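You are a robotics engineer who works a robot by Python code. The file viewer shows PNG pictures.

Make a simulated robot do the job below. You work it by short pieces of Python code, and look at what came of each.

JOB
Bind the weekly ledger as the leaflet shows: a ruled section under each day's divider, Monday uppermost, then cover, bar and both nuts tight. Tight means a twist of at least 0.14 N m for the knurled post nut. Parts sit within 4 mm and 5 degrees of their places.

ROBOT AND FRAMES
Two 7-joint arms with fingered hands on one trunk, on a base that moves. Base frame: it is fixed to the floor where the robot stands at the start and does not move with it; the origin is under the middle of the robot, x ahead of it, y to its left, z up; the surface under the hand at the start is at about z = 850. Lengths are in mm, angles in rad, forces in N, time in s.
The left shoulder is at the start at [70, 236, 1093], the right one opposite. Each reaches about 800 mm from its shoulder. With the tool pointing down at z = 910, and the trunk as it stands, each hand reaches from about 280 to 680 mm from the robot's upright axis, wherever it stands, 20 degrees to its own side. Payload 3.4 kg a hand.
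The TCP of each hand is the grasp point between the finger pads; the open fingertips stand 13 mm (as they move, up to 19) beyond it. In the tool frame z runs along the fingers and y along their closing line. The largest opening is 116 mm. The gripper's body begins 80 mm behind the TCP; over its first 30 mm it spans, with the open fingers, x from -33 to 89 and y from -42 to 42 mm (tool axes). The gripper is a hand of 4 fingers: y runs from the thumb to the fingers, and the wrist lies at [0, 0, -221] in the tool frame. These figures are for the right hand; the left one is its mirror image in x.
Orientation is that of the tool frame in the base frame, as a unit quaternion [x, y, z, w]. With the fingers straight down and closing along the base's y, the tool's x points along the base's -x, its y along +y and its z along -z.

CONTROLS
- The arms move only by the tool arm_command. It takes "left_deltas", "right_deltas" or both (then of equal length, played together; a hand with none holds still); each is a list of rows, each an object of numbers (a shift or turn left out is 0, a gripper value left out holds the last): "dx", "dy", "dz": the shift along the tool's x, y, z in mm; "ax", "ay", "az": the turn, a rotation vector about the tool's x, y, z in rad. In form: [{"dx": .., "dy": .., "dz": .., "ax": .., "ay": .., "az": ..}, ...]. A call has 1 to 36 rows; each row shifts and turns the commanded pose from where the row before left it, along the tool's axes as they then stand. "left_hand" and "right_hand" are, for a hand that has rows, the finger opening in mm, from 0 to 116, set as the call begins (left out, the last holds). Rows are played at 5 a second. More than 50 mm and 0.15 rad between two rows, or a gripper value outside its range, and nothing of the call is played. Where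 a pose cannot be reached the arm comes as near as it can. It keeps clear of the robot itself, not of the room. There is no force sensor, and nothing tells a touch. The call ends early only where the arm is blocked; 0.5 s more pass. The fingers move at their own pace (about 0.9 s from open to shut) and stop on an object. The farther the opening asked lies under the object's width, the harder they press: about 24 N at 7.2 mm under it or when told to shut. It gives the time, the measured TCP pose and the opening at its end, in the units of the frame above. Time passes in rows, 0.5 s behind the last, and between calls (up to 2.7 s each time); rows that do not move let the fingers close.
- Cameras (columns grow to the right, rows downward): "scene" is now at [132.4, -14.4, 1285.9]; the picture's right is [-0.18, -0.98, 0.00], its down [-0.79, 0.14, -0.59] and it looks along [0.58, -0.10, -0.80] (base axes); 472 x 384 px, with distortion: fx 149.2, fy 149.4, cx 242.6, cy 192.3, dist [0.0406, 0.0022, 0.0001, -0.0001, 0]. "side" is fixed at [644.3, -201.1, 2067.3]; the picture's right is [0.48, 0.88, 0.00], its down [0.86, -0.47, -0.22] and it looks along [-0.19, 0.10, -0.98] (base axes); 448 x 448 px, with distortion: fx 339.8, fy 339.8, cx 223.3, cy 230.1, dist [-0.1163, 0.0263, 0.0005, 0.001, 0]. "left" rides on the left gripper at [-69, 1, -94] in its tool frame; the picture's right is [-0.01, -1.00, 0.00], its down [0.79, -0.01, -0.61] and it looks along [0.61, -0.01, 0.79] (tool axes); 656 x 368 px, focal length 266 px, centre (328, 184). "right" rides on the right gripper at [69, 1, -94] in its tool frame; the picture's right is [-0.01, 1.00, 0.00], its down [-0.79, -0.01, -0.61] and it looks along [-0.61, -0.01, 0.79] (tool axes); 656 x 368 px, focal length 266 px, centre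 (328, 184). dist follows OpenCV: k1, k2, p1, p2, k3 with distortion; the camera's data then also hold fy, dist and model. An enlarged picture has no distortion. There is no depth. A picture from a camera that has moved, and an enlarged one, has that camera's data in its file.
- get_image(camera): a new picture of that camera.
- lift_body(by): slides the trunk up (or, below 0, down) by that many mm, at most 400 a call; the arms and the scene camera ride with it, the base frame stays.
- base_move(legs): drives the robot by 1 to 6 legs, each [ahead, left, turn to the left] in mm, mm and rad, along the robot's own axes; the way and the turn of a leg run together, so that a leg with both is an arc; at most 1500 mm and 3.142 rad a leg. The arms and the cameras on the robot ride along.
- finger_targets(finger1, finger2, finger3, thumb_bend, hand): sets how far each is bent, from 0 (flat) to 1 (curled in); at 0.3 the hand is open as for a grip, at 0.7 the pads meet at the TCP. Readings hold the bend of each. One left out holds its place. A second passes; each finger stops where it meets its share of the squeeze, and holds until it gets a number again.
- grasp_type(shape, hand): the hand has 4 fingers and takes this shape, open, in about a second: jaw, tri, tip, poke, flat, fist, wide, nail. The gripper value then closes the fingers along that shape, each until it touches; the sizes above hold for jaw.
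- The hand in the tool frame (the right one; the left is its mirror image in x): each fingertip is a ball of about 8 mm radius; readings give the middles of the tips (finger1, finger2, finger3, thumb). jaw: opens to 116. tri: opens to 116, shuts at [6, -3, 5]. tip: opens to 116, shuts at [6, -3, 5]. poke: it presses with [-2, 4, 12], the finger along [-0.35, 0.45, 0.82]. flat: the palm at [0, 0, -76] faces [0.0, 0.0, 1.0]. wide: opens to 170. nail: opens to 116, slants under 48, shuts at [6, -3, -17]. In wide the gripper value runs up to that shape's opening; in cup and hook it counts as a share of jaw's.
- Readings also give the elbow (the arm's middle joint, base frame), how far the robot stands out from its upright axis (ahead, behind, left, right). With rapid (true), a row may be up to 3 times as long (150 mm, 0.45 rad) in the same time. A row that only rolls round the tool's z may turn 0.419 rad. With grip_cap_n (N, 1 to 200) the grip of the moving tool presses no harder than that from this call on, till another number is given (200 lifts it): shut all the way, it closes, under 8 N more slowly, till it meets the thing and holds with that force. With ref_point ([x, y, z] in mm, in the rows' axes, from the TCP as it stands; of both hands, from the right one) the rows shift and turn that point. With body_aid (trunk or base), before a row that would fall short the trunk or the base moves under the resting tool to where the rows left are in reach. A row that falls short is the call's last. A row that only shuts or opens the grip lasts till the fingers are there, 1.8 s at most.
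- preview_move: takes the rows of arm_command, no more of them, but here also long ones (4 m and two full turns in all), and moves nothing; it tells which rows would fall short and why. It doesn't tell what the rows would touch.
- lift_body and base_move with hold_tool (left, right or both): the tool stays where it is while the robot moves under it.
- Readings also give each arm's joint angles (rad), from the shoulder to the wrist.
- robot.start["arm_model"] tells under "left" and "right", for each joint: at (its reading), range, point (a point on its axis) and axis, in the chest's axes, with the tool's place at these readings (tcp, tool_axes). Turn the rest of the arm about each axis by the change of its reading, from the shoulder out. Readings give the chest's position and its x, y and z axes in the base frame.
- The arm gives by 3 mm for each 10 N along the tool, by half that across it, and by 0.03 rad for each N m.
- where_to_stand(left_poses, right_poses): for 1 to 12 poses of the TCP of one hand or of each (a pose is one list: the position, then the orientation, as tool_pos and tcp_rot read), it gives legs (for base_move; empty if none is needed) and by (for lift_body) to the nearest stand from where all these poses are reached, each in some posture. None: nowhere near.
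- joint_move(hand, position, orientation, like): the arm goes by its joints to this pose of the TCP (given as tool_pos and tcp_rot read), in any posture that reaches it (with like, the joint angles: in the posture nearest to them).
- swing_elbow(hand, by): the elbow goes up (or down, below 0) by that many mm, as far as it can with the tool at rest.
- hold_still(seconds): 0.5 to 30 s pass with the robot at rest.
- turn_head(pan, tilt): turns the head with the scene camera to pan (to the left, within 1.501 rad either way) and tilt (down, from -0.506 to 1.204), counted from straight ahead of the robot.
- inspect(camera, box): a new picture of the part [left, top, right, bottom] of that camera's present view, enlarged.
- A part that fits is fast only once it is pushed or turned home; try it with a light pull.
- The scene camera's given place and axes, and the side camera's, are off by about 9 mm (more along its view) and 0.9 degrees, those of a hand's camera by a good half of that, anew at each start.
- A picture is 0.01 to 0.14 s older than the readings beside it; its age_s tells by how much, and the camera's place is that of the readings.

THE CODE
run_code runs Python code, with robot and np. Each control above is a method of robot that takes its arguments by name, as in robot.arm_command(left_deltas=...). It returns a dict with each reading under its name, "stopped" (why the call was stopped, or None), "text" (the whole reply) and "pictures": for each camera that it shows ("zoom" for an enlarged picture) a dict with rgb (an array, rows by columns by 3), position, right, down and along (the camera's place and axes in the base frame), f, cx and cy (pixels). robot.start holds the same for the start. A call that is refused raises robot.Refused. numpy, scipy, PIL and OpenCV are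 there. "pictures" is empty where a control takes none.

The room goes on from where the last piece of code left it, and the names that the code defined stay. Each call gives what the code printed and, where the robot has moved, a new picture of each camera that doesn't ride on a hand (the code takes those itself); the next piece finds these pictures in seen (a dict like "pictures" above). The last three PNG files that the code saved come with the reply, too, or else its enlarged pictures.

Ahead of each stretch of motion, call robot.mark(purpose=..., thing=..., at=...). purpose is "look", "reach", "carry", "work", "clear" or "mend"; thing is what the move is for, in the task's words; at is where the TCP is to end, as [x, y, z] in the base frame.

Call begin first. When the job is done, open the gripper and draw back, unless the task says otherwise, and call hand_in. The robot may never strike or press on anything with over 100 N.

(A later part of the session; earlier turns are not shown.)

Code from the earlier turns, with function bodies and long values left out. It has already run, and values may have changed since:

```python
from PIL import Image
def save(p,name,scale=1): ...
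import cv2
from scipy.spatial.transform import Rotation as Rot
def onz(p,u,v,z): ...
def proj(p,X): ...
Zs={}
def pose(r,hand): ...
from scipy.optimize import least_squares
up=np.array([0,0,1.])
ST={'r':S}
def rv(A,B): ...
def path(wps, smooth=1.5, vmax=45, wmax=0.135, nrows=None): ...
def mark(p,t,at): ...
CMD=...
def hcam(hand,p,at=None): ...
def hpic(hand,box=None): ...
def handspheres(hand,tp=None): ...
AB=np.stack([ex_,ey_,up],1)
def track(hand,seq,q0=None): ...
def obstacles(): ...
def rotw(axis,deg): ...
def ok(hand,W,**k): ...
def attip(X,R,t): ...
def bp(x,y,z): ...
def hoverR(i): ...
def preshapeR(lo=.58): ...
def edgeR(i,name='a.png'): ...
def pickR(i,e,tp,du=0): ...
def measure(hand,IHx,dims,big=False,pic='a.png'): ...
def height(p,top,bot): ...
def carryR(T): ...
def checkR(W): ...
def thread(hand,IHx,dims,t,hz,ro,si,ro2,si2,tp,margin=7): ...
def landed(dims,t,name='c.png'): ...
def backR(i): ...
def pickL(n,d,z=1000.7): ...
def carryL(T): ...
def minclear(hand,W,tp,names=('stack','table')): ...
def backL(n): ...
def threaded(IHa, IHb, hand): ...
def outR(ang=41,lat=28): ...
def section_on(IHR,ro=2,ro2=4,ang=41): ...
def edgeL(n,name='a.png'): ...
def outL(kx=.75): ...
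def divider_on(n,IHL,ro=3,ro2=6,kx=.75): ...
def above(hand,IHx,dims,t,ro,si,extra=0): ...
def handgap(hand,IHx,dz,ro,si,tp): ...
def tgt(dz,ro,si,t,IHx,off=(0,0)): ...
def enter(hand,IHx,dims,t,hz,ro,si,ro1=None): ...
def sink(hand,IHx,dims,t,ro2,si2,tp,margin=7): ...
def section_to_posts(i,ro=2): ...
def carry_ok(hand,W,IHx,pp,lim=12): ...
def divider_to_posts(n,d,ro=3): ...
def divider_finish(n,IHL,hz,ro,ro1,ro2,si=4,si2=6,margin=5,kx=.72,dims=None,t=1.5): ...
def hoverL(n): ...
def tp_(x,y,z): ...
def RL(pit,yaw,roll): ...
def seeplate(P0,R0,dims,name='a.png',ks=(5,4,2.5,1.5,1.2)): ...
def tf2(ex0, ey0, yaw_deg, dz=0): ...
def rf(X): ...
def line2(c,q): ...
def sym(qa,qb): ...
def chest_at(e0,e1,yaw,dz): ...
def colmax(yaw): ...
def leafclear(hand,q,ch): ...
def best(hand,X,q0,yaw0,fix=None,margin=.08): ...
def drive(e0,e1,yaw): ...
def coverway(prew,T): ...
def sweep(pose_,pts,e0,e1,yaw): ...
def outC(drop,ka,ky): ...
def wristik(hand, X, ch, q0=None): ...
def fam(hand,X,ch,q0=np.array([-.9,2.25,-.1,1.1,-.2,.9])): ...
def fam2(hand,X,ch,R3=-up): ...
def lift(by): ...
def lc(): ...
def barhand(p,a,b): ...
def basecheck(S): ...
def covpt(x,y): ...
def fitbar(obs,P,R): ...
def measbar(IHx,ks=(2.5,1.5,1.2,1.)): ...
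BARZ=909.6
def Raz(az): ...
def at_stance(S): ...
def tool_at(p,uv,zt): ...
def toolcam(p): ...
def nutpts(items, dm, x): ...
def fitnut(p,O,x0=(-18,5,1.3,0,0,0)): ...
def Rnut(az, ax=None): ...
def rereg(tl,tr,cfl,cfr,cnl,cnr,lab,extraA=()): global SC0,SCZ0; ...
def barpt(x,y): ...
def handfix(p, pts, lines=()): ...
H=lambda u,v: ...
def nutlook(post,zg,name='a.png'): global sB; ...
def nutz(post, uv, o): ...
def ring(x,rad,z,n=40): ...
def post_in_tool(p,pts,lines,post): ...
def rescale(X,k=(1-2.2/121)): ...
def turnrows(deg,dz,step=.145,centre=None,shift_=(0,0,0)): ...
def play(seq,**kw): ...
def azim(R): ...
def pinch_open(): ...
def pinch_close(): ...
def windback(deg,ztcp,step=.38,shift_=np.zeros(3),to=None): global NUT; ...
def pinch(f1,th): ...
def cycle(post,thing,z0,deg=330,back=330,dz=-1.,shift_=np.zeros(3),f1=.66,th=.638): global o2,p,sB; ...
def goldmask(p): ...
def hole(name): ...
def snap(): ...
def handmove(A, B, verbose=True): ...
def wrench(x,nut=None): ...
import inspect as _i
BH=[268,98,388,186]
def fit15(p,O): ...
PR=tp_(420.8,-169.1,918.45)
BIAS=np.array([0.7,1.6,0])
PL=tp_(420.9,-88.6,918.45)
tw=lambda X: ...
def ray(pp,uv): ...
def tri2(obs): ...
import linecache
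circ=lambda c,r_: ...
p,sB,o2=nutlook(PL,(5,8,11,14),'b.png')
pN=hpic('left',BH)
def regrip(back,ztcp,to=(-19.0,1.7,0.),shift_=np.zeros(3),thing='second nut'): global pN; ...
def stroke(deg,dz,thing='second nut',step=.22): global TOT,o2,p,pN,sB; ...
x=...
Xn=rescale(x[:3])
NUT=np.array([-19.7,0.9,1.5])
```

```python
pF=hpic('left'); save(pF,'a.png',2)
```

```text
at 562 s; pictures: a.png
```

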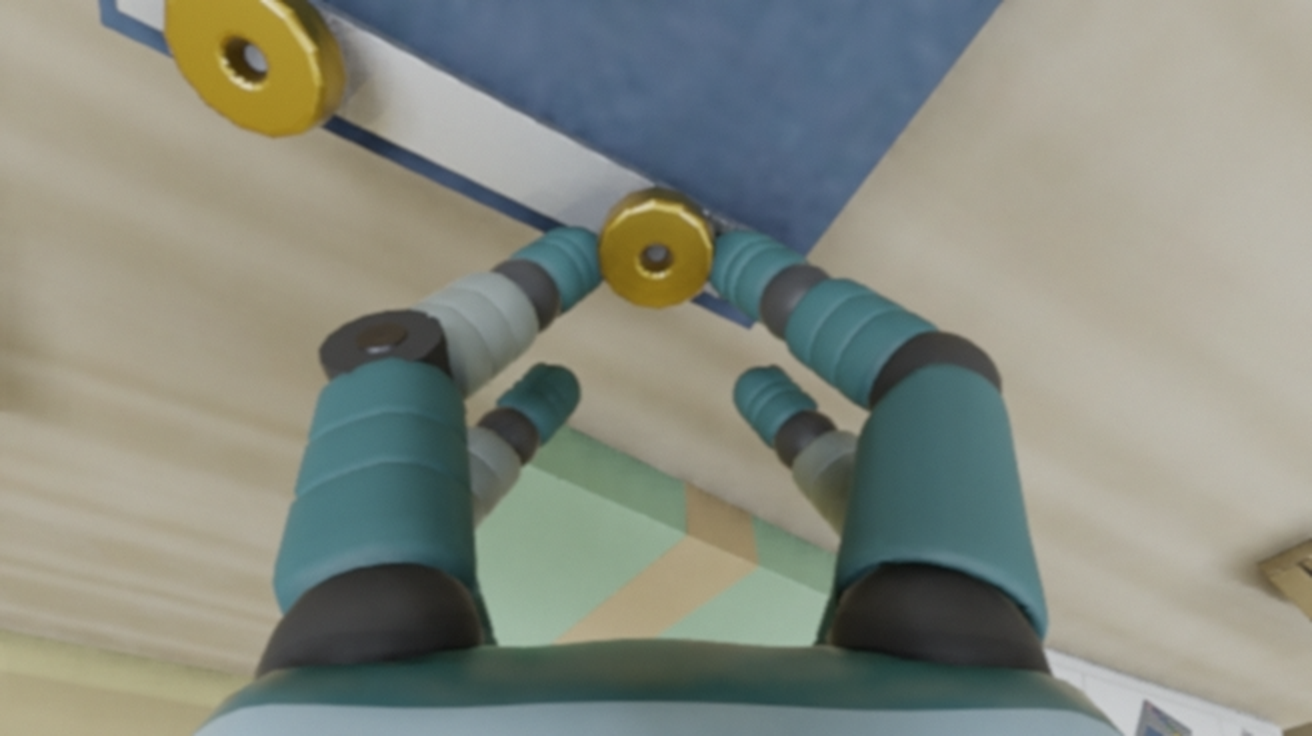

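```python
BX=[[40,0,200,90],[150,20,310,110],[385,0,545,90],[270,225,430,315],[536,255,656,322],[520,310,640,367],[0,290,136,366]]
SA_=snap(); SA_2=snap(); print('noise',handmove(SA_,SA_2))
pNa=hpic('left',BH); ra=dict(ST['r'])
mark('clear','second nut',CMD['left'][0]+[0,0,30])
pinch(.56,.56)
SB_=snap(); handmove(SA_,SB_); handmove(SA_2,SB_)
pN=hpic('left',BH); save(pN,'a.png',1.5)
print(rv(pose(ra,'left')[1],pose(ST['r'],'left')[1])*1e3)
ims=[np.hstack([a['rgb'],np.clip(128+3*(b['rgb'].astype(int)-a['rgb']),0,255)]) for a,b in zip(SA_[:4],SB_[:4])]
Image.fromarray(np.vstack(ims).astype(np.uint8)).save('b.png')
```

```text
115 shift [-0.01  0.    0.  ] turn mrad [ 0. -0. -0.] med res 0.08 inl 0.97
noise [-0.01  0.    0.    0.   -0.01 -0.02]
[-19.3, 28.2, 4.7] [-18.1, -28.7, 5.3] [0.56, 0.56, 0.56, 0.56] off [1.41 1.1  4.3 ]
110 shift [-0.68 -0.05  0.42] turn mrad [ 0.7  1.4 -0.2] med res 2.64 inl 0.21
123 shift [-1.43  0.07  1.11] turn mrad [2.3 1.6 0.5] med res 1.89 inl 0.27
[ 4.18 -1.58  3.98]
at 563 s; pictures: scene, side, a.png, b.png
```

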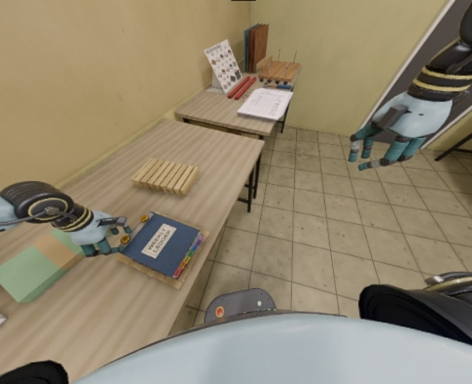

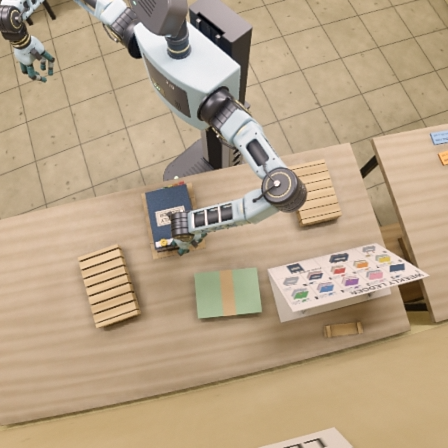

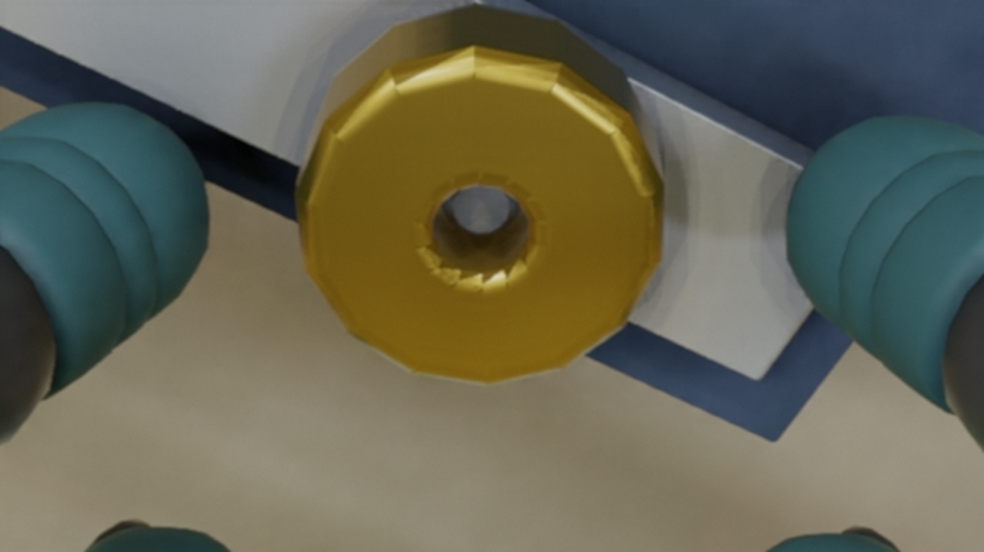

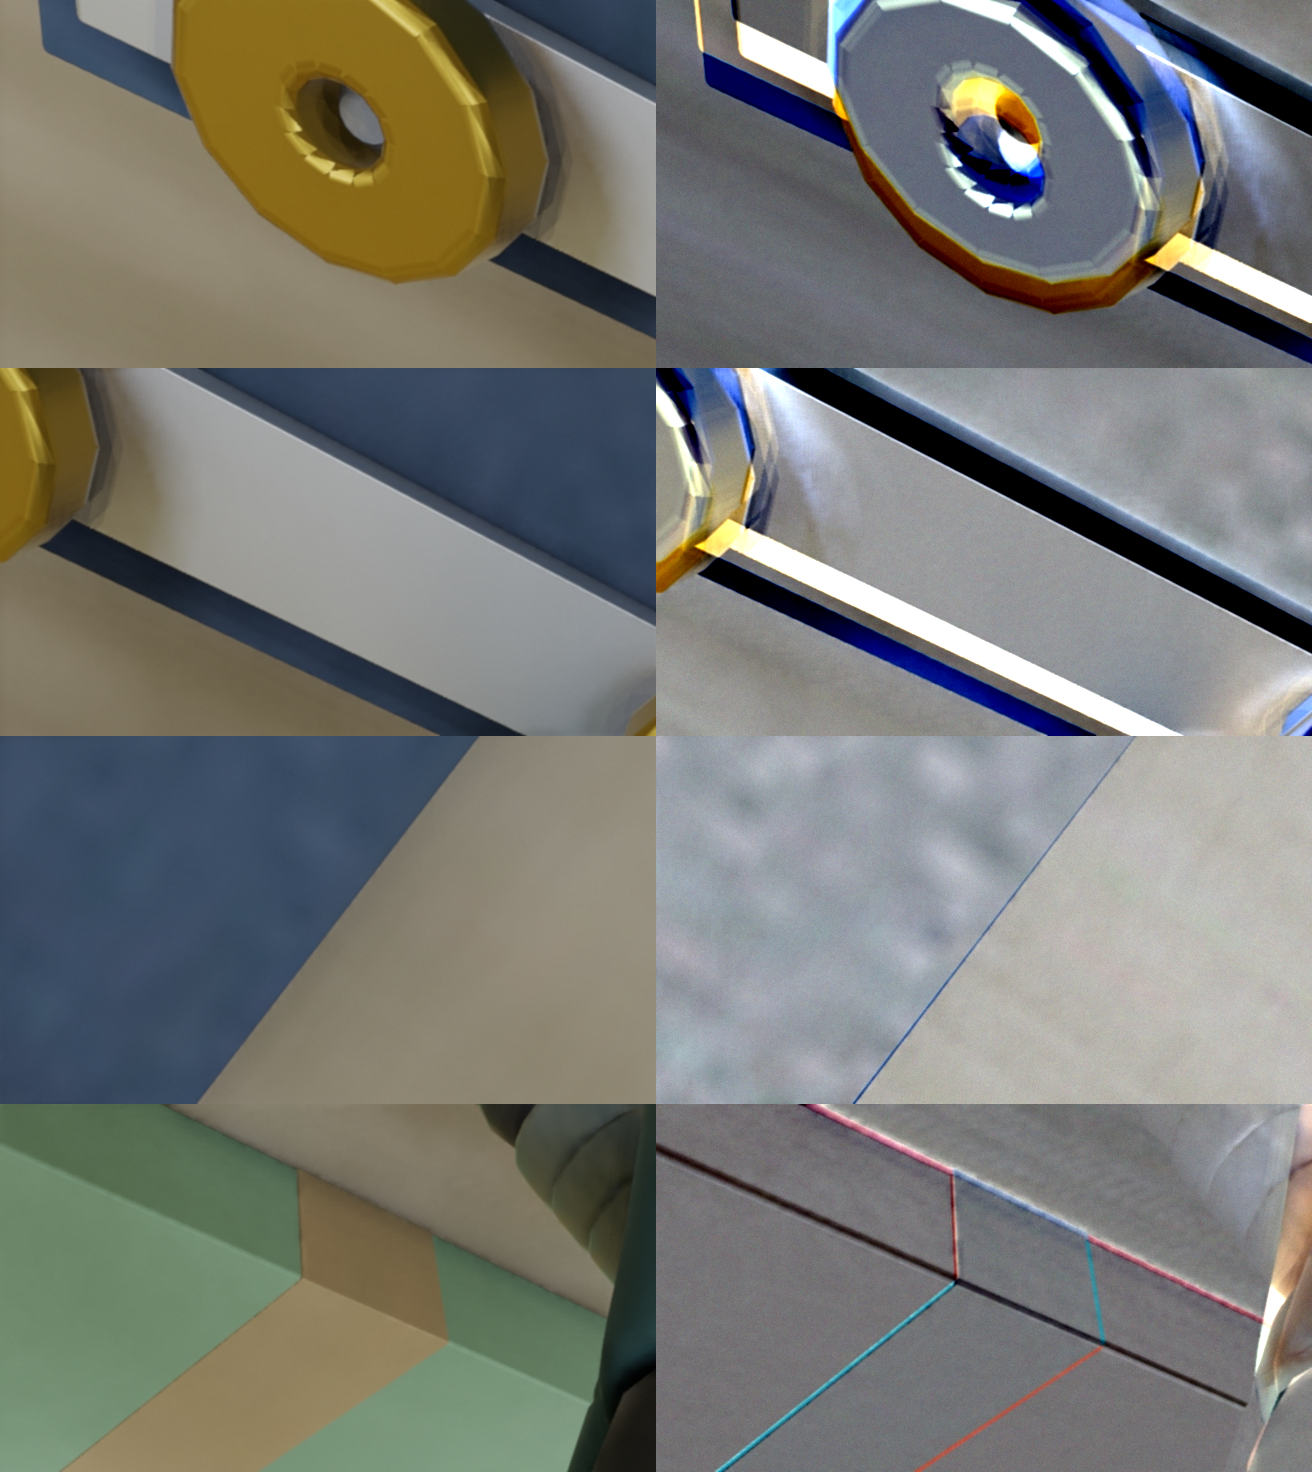

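```python
Image.fromarray(np.vstack([np.hstack([a['rgb'],b['rgb']]) for a,b in zip(SA_[4:],SB_[4:])]).astype(np.uint8)).save('b.png')
def tm(a,b,uv,w=22,s=45):
    def g(p):
        im=cv2.GaussianBlur(p['rgb'].astype(np.float32),(0,0),1.5); im=np.log(im+15)
        return cv2.copyMakeBorder(np.dstack([cv2.Sobel(im,cv2.CV_32F,1,0).sum(2),cv2.Sobel(im,cv2.CV_32F,0,1).sum(2)]),80,80,80,80,cv2.BORDER_CONSTANT)
    A,B=g(a),g(b); u,v=int(uv[0])+80,int(uv[1])+80
    r=cv2.matchTemplate(B[v-w-s:v+w+s+1,u-w-s:u+w+s+1],A[v-w:v+w+1,u-w:u+w+1],cv2.TM_CCOEFF_NORMED); j,i=np.unravel_index(r.argmax(),r.shape)
    sp=lambda m,c,p:0.5*(m-p)/(m-2*c+p)
    if 0<i<2*s and 0<j<2*s: return np.array([i-s+sp(r[j,i-1],r[j,i],r[j,i+1]),j-s+sp(r[j-1,i],r[j,i],r[j+1,i])]),r.max()
    return np.array([i-s,j-s],float),0
F=[(0,(45,52),903.9),(0,(80,22),BARZ),(0,(330,170),923.7),(0,(455,272),922),(0,(395,280),922),(0,(260,212),922),(3,(301,174),890),(3,(447,237),890),(3,(300,66),850)]
for k,uv,z in F: print(k,uv,*tm(SA_[k],SB_[k],uv))
print(tm(pNa,pN,(525,279)),tm(pNa,pN,(330,235)))
```

```text
0 (45, 52) [ 6.84 33.34] 0.9907909
0 (80, 22) [ 5.97 35.04] 0.9969512
0 (330, 170) [ 3.7 33.8] 0.98472935
0 (455, 272) [ 1.31 30.11] 0.9895946
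0 (395, 280) [ 2.69 29.91] 0.99226177
0 (260, 212) [ 4.53 32.36] 0.9881734
3 (301, 174) [-2.24  6.35] 0.95436424
3 (447, 237) [-2.46  5.2 ] 0.984431
3 (300, 66) [-1.96  6.2 ] 0.93849856
(array([-7.97, 14.19]), np.float32(0.7685781)) (array([-7.54, 18.28]), np.float32(0.98387927))
at 563 s; pictures: b.png
```

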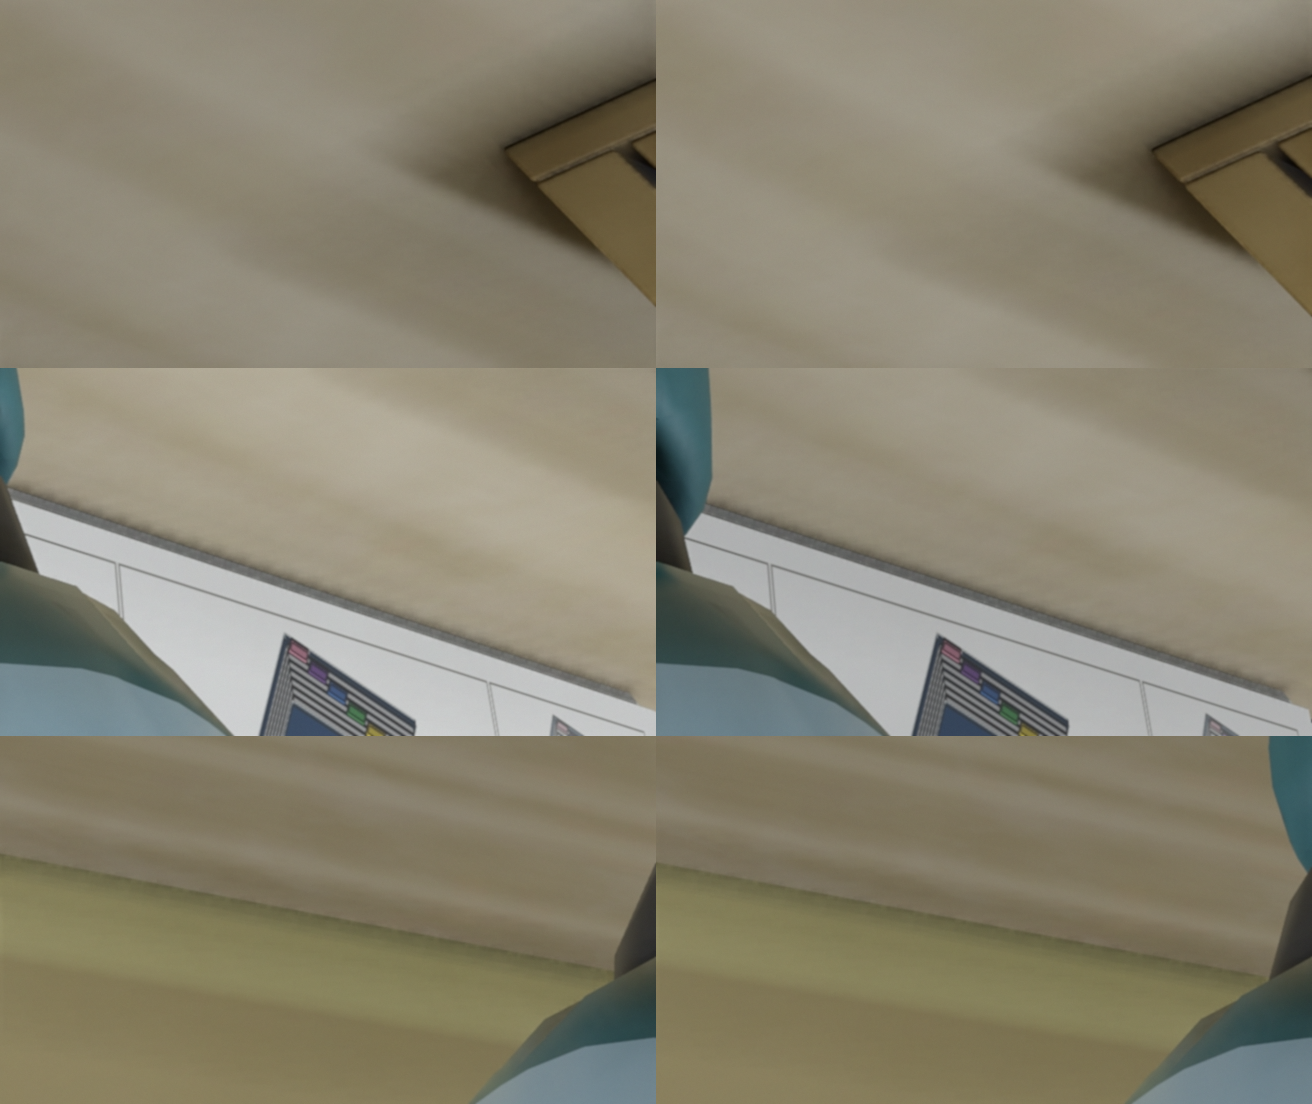

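```python
F+=[(4,(537,181),865),(4,(508,151),850),(5,(120,198),862),(5,(287,268),870),(5,(489,315),862)]
M=[]
for k,uv,z in F:
    d,c=tm(SA_[k],SB_[k],uv); M.append((SA_[k],onz(SA_[k],*uv,z),np.array(uv)+d))
d,c=tm(pNa,pN,(330,235)); M.append((pNa,onz(pNa,330,235,922),np.array([330,235])+d))
d,c=tm(pNa,pN,(330,165)); M.append((pNa,onz(pNa,330,165,923.7),np.array([330,165])+d))
P,R=CMD['left']
def f(x):
    Rn=R@Rot.from_rotvec(x[3:]*1e-3).as_matrix(); Pn=P+R@x[:3]
    return np.concatenate([proj(hcam('left',a,at=(Pn,Rn)),X)[0]-v for a,X,v in M])
s=least_squares(f,np.zeros(6),loss='soft_l1',f_scale=.5); print(s.x,s.fun.round(1)); J=s.jac; print('sd',np.sqrt(np.diag(np.linalg.inv(J.T@J)))*.4)
```

```text
[-2.33 -0.73 -0.06  1.85 -0.52  3.13] [-0.  -0.   0.7  0.4 -0.3  0.   0.1 -0.3 -0.3 -0.1 -0.1 -0.1 -0.2  0.3 -0.3  0.2 -0.2  0.1 -0.2  0.3  0.3  0.1  0.  -0.3 -0.1 -0.1  0.2 -0.2  0.5 -0.1 -0.
  0. ]
sd [0.01 0.03 0.03 0.28 0.34 0.1 ]
at 563 s; pictures: none, as the robot has not moved
```

```python
x,ax=fit15(pN,{('o',0):(473,45),('o',1):(561,63),('o',-1):(389,69),('o',2):(630,114),('b',0):(475,4),('b',1):(558,20),('b',-1):(394,26),('b',2):(624,68),('b',-2):(333,79),('o',3):(664,185),('o',4):(659,261),('o',5):(626,324),('o',6):(565,367),('o',7):(489,384),('o',8):(412,371),('o',9):(348,331),('o',10):(305,269)})
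Xn=rescale(x[:3])-BIAS; P,R=CMD['left']; print(Xn,azim(R))
cL=P+R@Xn; cR=cL+(PR-PL); print((cL-PL)@AB)
# flats of the right nut, from this same hand picture
pr=SB_[0]; save(pr,'a.png',2)
for az in (47.0,72.8,98.5):
    T=attip(cR,Raz(az),(-19.0,1.2,0.2)); W=[(P+[0,0,24],R),(T[0]+[0,0,24],T[1]),T]
    print(az,ok('left',W,vmax=30),track('left',path([CMD['left']]+W))[-1].round(2))
```

```text
top centre [-17.42   2.58   2.51] axis tilt x,y deg [ 0.03 -0.25] spin -2.2 rms 0.93
[-19.12   0.96   0.56] 27.096856854406113
[ 0.01 -1.    1.49]
47.0 every row is in reach [-0.85  2.26  0.4   1.92 -1.28  0.92 -2.18]
72.8 every row is in reach [-0.82  2.28  0.37  1.96 -1.28  0.9  -1.7 ]
98.5 every row is in reach [-0.8   2.31  0.35  1.98 -1.26  0.87 -1.23]
at 563 s; pictures: scene, side, a.png
```

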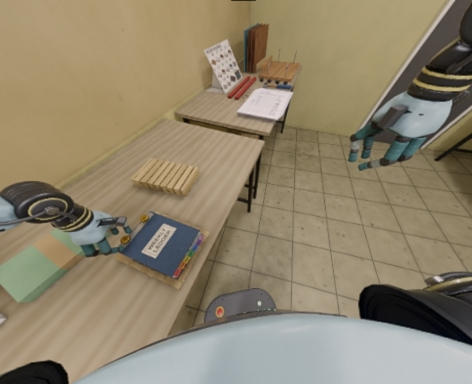

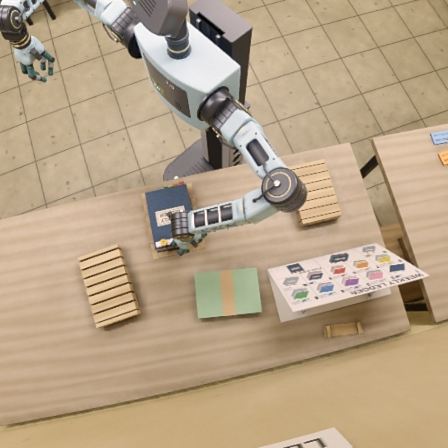

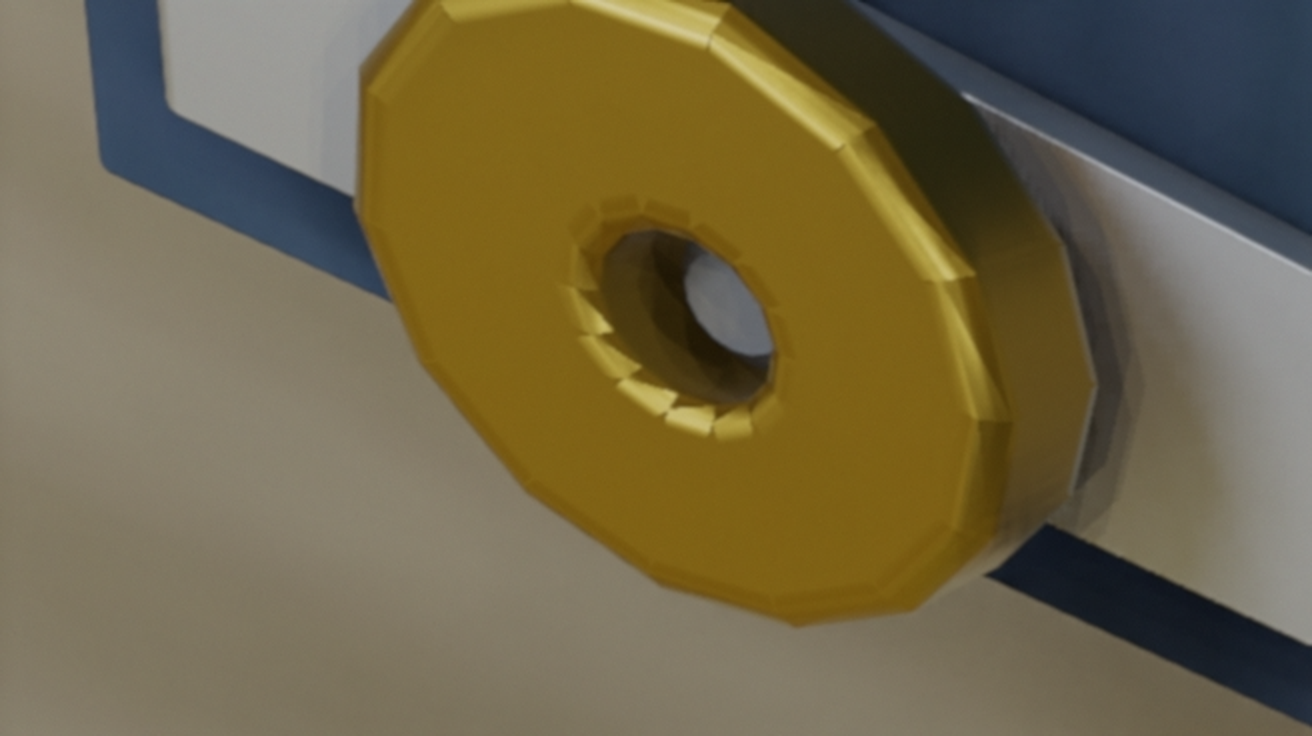

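```python
T=attip(cR,Raz(47.0),(-19.0,1.0,0.2)); W=[(P+[0,0,24],R),(T[0]+[0,0,24],T[1]),T]
mark('reach','right nut',T[0])
seq=path([CMD['left']]+W,vmax=25,smooth=1.2); print([tuple(((s_[0]-P)@AB).round(0)) for s_ in seq])
def nutgap(seq):
    hs=handspheres('left',None); out=[]
    for P_,R_ in seq:
        X=hs[:,:3]@R_.T+P_; g=[]
        for c in (cL,cR):
            d=X-c; dr=np.linalg.norm(d[:,:2],axis=1)-13.3; dz=d[:,2]
            g.append((np.hypot(np.maximum(dr,0),np.maximum(dz,0))-hs[:,3]).min())
        out.append(round(min(g),1))
    return out
print(nutgap(path([CMD['left']]+W,vmax=25,smooth=1.2,nrows=40)))
```

```text
[(np.float64(0.0), np.float64(0.0), np.float64(8.0)), (np.float64(-0.0), np.float64(-7.0), np.float64(22.0)), (np.float64(-2.0), np.float64(-27.0), np.float64(24.0)), (np.float64(-3.0), np.float64(-49.0), np.float64(24.0)), (np.float64(-4.0), np.float64(-69.0), np.float64(22.0)), (np.float64(-4.0), np.float64(-75.0), np.float64(8.0)), (np.float64(-4.0), np.float64(-75.0), np.float64(-0.0))]
[np.float64(5.6), np.float64(5.6), np.float64(5.6), np.float64(5.6), np.float64(5.8), np.float64(6.5), np.float64(7.9), np.float64(10.0), np.float64(10.9), np.float64(11.4), np.float64(11.7), np.float64(11.7), np.float64(11.6), np.float64(11.4), np.float64(11.1), np.float64(11.0), np.float64(11.1), np.float64(11.4), np.float64(12.2), np.float64(12.0), np.float64(12.0), np.float64(11.9), np.float64(11.9), np.float64(11.8), np.float64(11.8), np.float64(12.0), np.float64(12.1), np.float64(11.8), np.float64(11.4), np.float64(10.6), np.float64(9.7), np.float64(8.5), np.float64(7.3), np.float64(6.3), np.float64(5.7), np.float64(5.6), np.float64(5.6), np.float64(5.6), np.float64(5.6), np.float64(5.6)]
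at 563 s; pictures: none, as the robot has not moved
```

```python
play(seq)
pN=hpic('left',BH); save(pN,'a.png',1.5); pF=hpic('left'); save(pF,'b.png',2)
```

```text
left t=564.9 P=[ 374.3 -265.   925.1] open=41.9 q=[-0.82  2.24  0.4   1.95 -1.3   0.94 -2.16] elbow=[ 450.2  -24.  1319.6] chest=[ -32.2   71.4 1216.5] err=[-0.33  2.14  4.96] [ 1.08 -3.85  3.53] mrad
[[-19.3, 28.2, 4.7], [18.6, 28.2, 4.2], [18.8, -28.0, 4.1], [-18.1, -28.7, 5.3]] [0.56, 0.56, 0.56, 0.56]
at 565 s; pictures: scene, side, a.png, b.png
```

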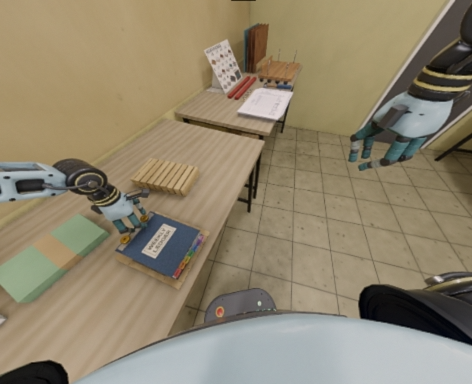

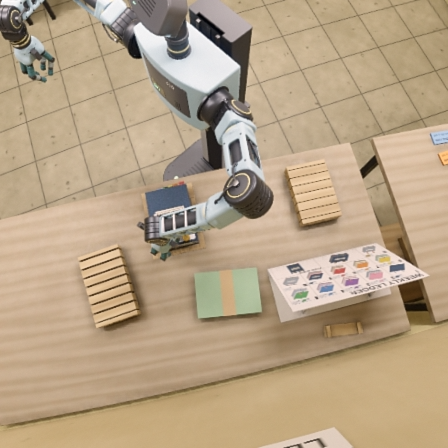

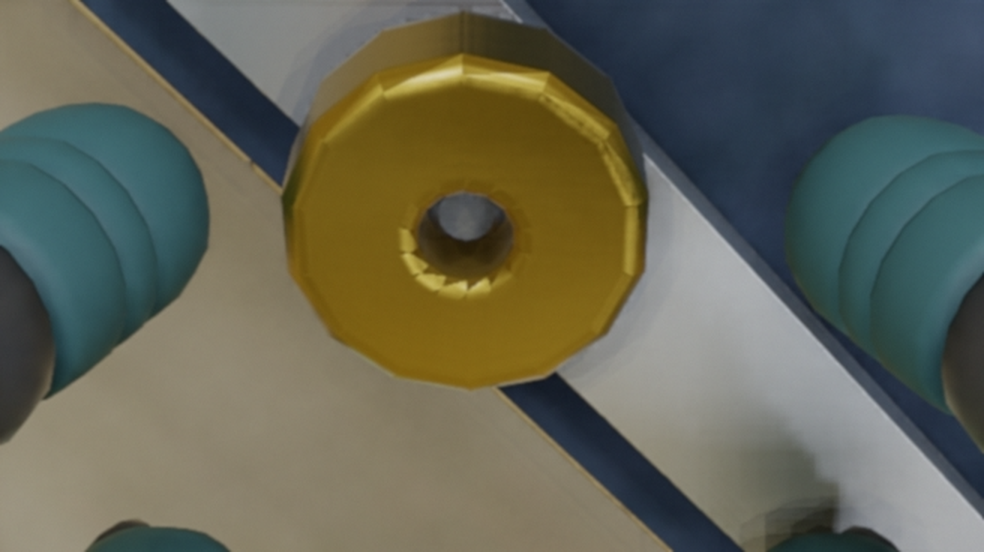

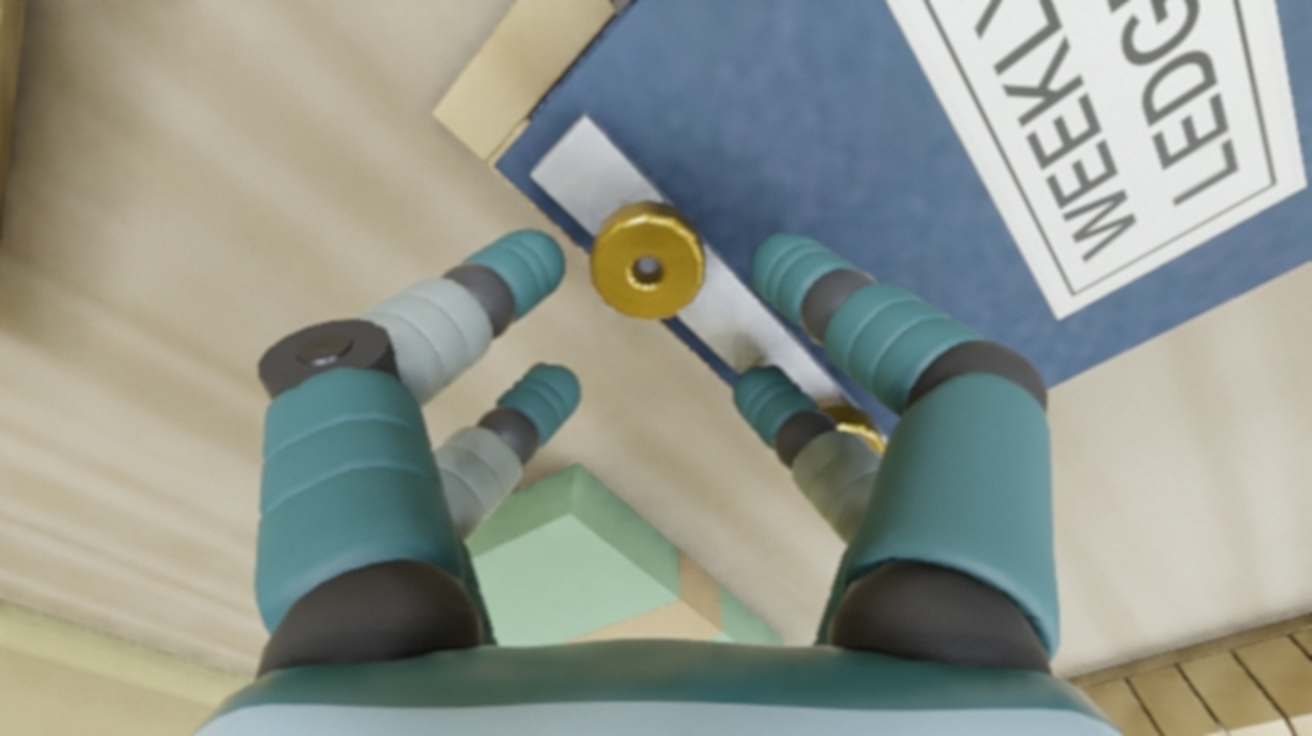

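```python
x,ax=fit15(pN,{('o',0):(462,54),('o',1):(549,73),('o',-1):(376,74),('o',2):(615,125),('b',0):(464,12),('b',1):(546,29),('b',-1):(382,31),('b',2):(611,79),('b',-2):(320,84),('o',3):(648,201),('o',4):(642,273),('o',5):(607,335),('o',6):(545,376),('o',7):(469,390),('o',8):(392,376),('o',9):(329,335),('o',10):(289,271),('o',11):(282,197)})
Xn=rescale(x[:3])-BIAS; print(Xn); NUT=Xn.copy()
BX=[[200,30,360,120],[440,0,600,90],[500,100,656,188],[240,225,400,315],[540,295,656,360],[0,0,160,90]]
St0=snap()
mark('work','right nut',CMD['left'][0])
pinch(.68,.642); St1=snap(); pN0=hpic('left',BH); save(pN0,'a.png',1.5)
seq=turnrows(11,0,step=.08); mark('work','right nut',seq[-1][0]); play(seq)
St2=snap(); pN1=hpic('left',BH); save(pN1,'b.png',1.5)
Image.fromarray(np.vstack([np.hstack([St2[i]['rgb'][:366],St2[i+1]['rgb'][:366]]) for i in (0,2,4)]).astype(np.uint8)).save('c.png')
```

```text
top centre [-16.94   3.75   2.34] axis tilt x,y deg [ 0.17 -0.37] spin -0.6 rms 1.08
[-18.64   2.11   0.4 ]
[-19.3, 19.7, 6.4] [-19.0, -16.4, 5.2] [0.61, 0.56, 0.56, 0.63] off [1.67 2.24 4.76]
left t=567.5 P=[ 378.7 -269.6  924.6] open=22.7 q=[-0.84  2.23  0.42  1.93 -1.3   0.95 -2.36] elbow=[ 453.9  -26.3 1315.5] chest=[ -30.6   70.2 1217.5] err=[2.16 0.59 4.46] [-1.26 -4.29  6.22] mrad
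[[-18.7, 18.9, 6.8], [18.6, 28.2, 4.2], [18.8, -28.0, 4.1], [-17.1, -17.6, 4.9]] [0.62, 0.56, 0.56, 0.64]
at 568 s; pictures: scene, side, a.png, b.png, c.png
```

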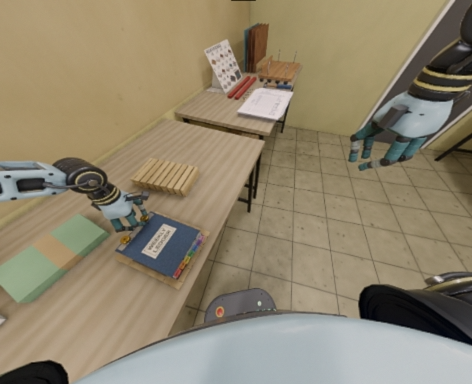

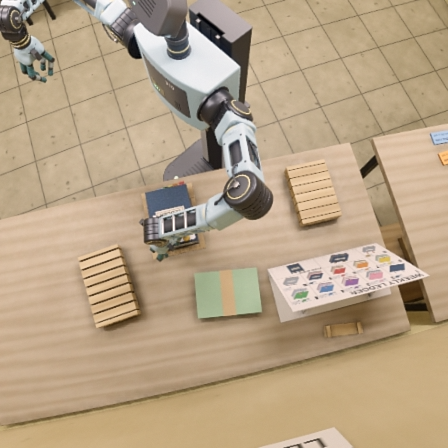

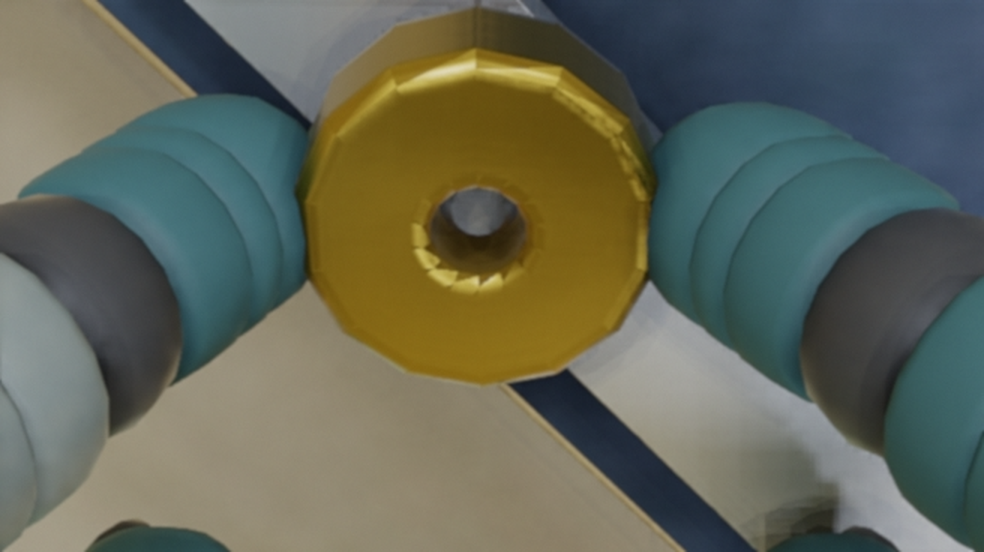

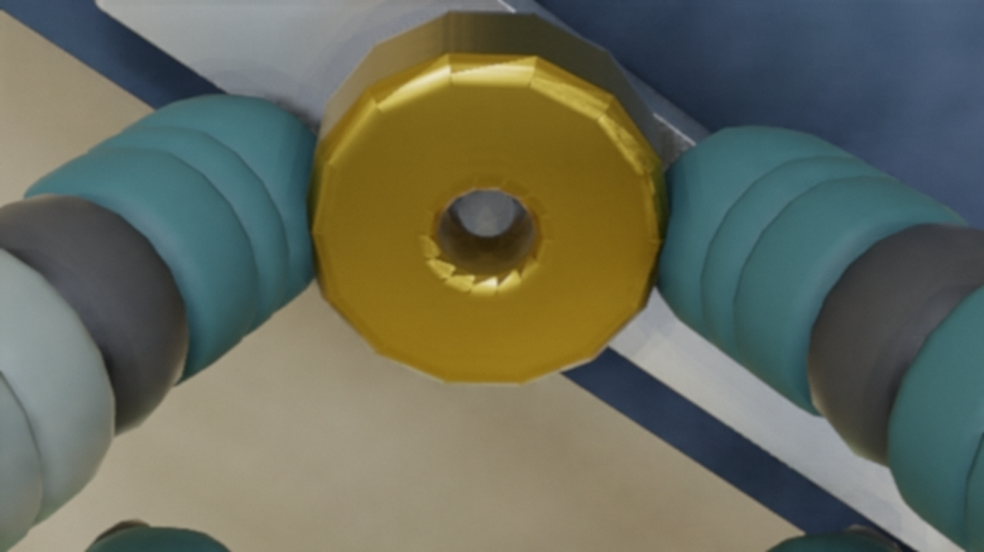

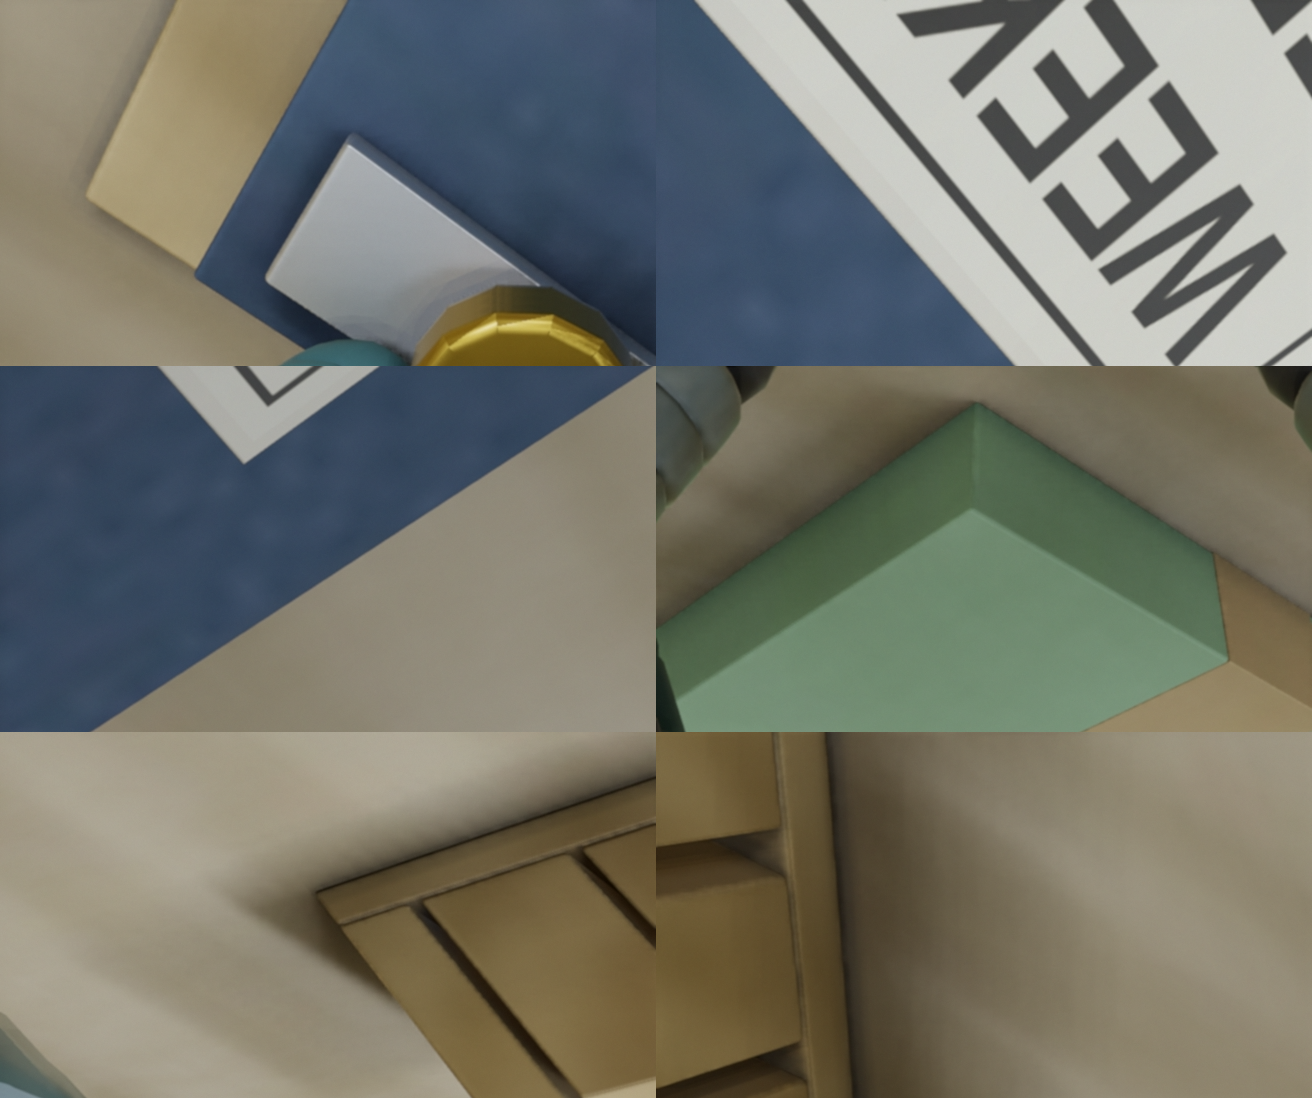

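```python
mark('clear','right nut',CMD['left'][0]+[0,0,30])
pinch(.56,.56); St3=snap(); pN=hpic('left',BH)
F=[(0,(88,196),854),(0,(197,273),903.9),(0,(268,279),BARZ),(0,(350,143),BARZ),(1,(375,180),903.9),(1,(560,153),903.9),(1,(628,252),903.9),(1,(245,18),903.9),(2,(244,96),903.9),(3,(320,38),850),(3,(316,143),890),(3,(572,294),890),(3,(558,188),850),(4,(318,160),850),(4,(425,172),862),(4,(575,120),862),(5,(124,97),862),(5,(143,311),862)]
def spring(A,B,F):
    M=[]
    for k,uv,z in F:
        d,c=tm(A[k],B[k],uv)
        if c>.85: M.append((A[k],onz(A[k],*uv,z),np.array(uv)+d))
    P,R=CMD['left']
    def f(x):
        Rn=R@Rot.from_rotvec(x[3:]*1e-3).as_matrix(); Pn=P+R@x[:3]
        return np.concatenate([proj(hcam('left',a,at=(Pn,Rn)),X)[0]-v for a,X,v in M])
    s=least_squares(f,np.zeros(6),loss='soft_l1',f_scale=.5); print(len(M),s.x,np.std(s.fun).round(2)); return s.x
sp=spring(St2,St3,F); save(pN,'a.png',1.5)
```

```text
[-18.9, 27.9, 4.4] [-17.6, -28.8, 4.8] [0.56, 0.56, 0.56, 0.56] off [0.16 2.59 5.16]
18 [-0.87 -0.92 -0.14  0.54 -0.47  2.1 ] 0.26
at 569 s; pictures: scene, side, a.png
```

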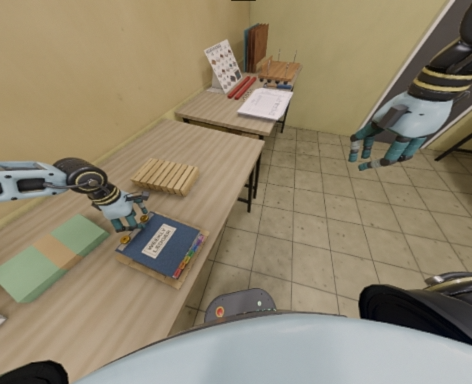

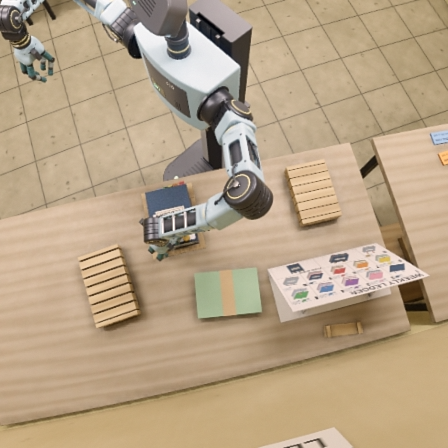

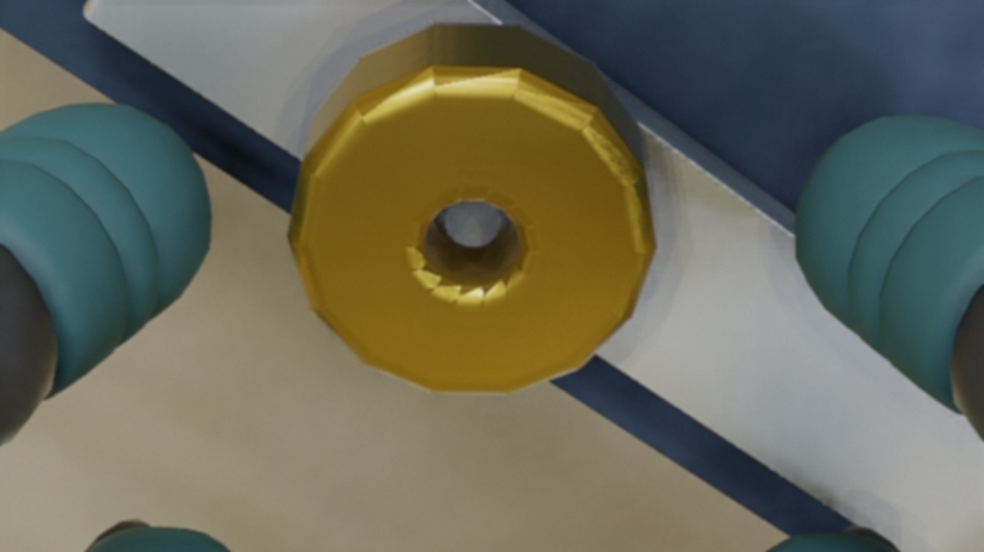

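```python
F0=[]
for k,uv,z in F:
    X=onz(St2[k],*uv,z)
    for j,a in enumerate(St0):
        u,v=proj(a,X)[0]
        if 15<u<640 and 15<v<a['rgb'].shape[0]-15: F0.append((j,(int(u),int(v)),z))
Pk=CMD['left']; 
c=Pk[0]+Pk[1]@NUT; CMD['left']=(c+rotw(up,11)@(Pk[0]-c),rotw(up,11)@Pk[1])
s01=spring(St1,St0,F0); CMD['left']=Pk
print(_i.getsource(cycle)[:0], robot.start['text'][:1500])
```

```text
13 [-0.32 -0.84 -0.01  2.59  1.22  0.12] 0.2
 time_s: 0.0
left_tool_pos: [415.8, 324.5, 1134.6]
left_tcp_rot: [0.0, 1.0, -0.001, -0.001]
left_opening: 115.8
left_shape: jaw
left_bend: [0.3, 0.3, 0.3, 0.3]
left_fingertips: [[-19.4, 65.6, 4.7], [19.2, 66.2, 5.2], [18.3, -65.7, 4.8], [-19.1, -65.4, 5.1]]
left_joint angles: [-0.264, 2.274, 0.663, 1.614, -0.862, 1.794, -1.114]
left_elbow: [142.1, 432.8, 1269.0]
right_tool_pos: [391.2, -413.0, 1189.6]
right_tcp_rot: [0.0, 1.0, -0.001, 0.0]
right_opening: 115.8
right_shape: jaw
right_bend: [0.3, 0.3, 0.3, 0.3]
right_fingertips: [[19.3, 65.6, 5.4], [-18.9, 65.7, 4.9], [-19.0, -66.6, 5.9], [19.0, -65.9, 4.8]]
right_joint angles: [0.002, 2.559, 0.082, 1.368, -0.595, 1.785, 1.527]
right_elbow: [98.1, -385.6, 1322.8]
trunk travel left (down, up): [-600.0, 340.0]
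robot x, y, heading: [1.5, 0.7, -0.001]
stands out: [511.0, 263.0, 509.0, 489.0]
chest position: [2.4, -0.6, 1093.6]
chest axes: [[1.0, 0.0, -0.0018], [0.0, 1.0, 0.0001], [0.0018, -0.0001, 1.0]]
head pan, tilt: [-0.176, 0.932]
at 569 s; pictures: none, as the robot has not moved
```

```python
print([k for k in Zs if k.startswith('l_')])
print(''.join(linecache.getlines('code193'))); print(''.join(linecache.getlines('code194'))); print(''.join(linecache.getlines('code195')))
ims=[Zs['l_v5']['rgb'],pN1['rgb']]
Image.fromarray(np.vstack(ims).astype(np.uint8)).resize((984,1104),Image.LANCZOS).save('a.png')
```

```text
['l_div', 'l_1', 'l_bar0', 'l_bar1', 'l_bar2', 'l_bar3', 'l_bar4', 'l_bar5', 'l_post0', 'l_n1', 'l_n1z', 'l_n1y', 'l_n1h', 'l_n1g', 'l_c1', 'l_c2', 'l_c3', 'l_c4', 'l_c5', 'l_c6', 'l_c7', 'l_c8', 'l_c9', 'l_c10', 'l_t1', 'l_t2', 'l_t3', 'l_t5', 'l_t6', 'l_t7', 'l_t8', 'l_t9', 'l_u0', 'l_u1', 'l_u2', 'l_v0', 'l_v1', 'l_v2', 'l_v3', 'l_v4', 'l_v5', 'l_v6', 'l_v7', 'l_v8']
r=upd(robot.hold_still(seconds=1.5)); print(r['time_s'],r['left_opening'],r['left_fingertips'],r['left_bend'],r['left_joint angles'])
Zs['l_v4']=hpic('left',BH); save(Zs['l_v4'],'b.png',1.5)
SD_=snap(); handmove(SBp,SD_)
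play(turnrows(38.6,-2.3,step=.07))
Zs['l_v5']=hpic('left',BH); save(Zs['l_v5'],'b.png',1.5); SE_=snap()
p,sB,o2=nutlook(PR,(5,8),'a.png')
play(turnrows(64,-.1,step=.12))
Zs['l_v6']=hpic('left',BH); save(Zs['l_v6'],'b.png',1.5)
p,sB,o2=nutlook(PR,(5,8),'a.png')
at 569 s; pictures: a.png
```

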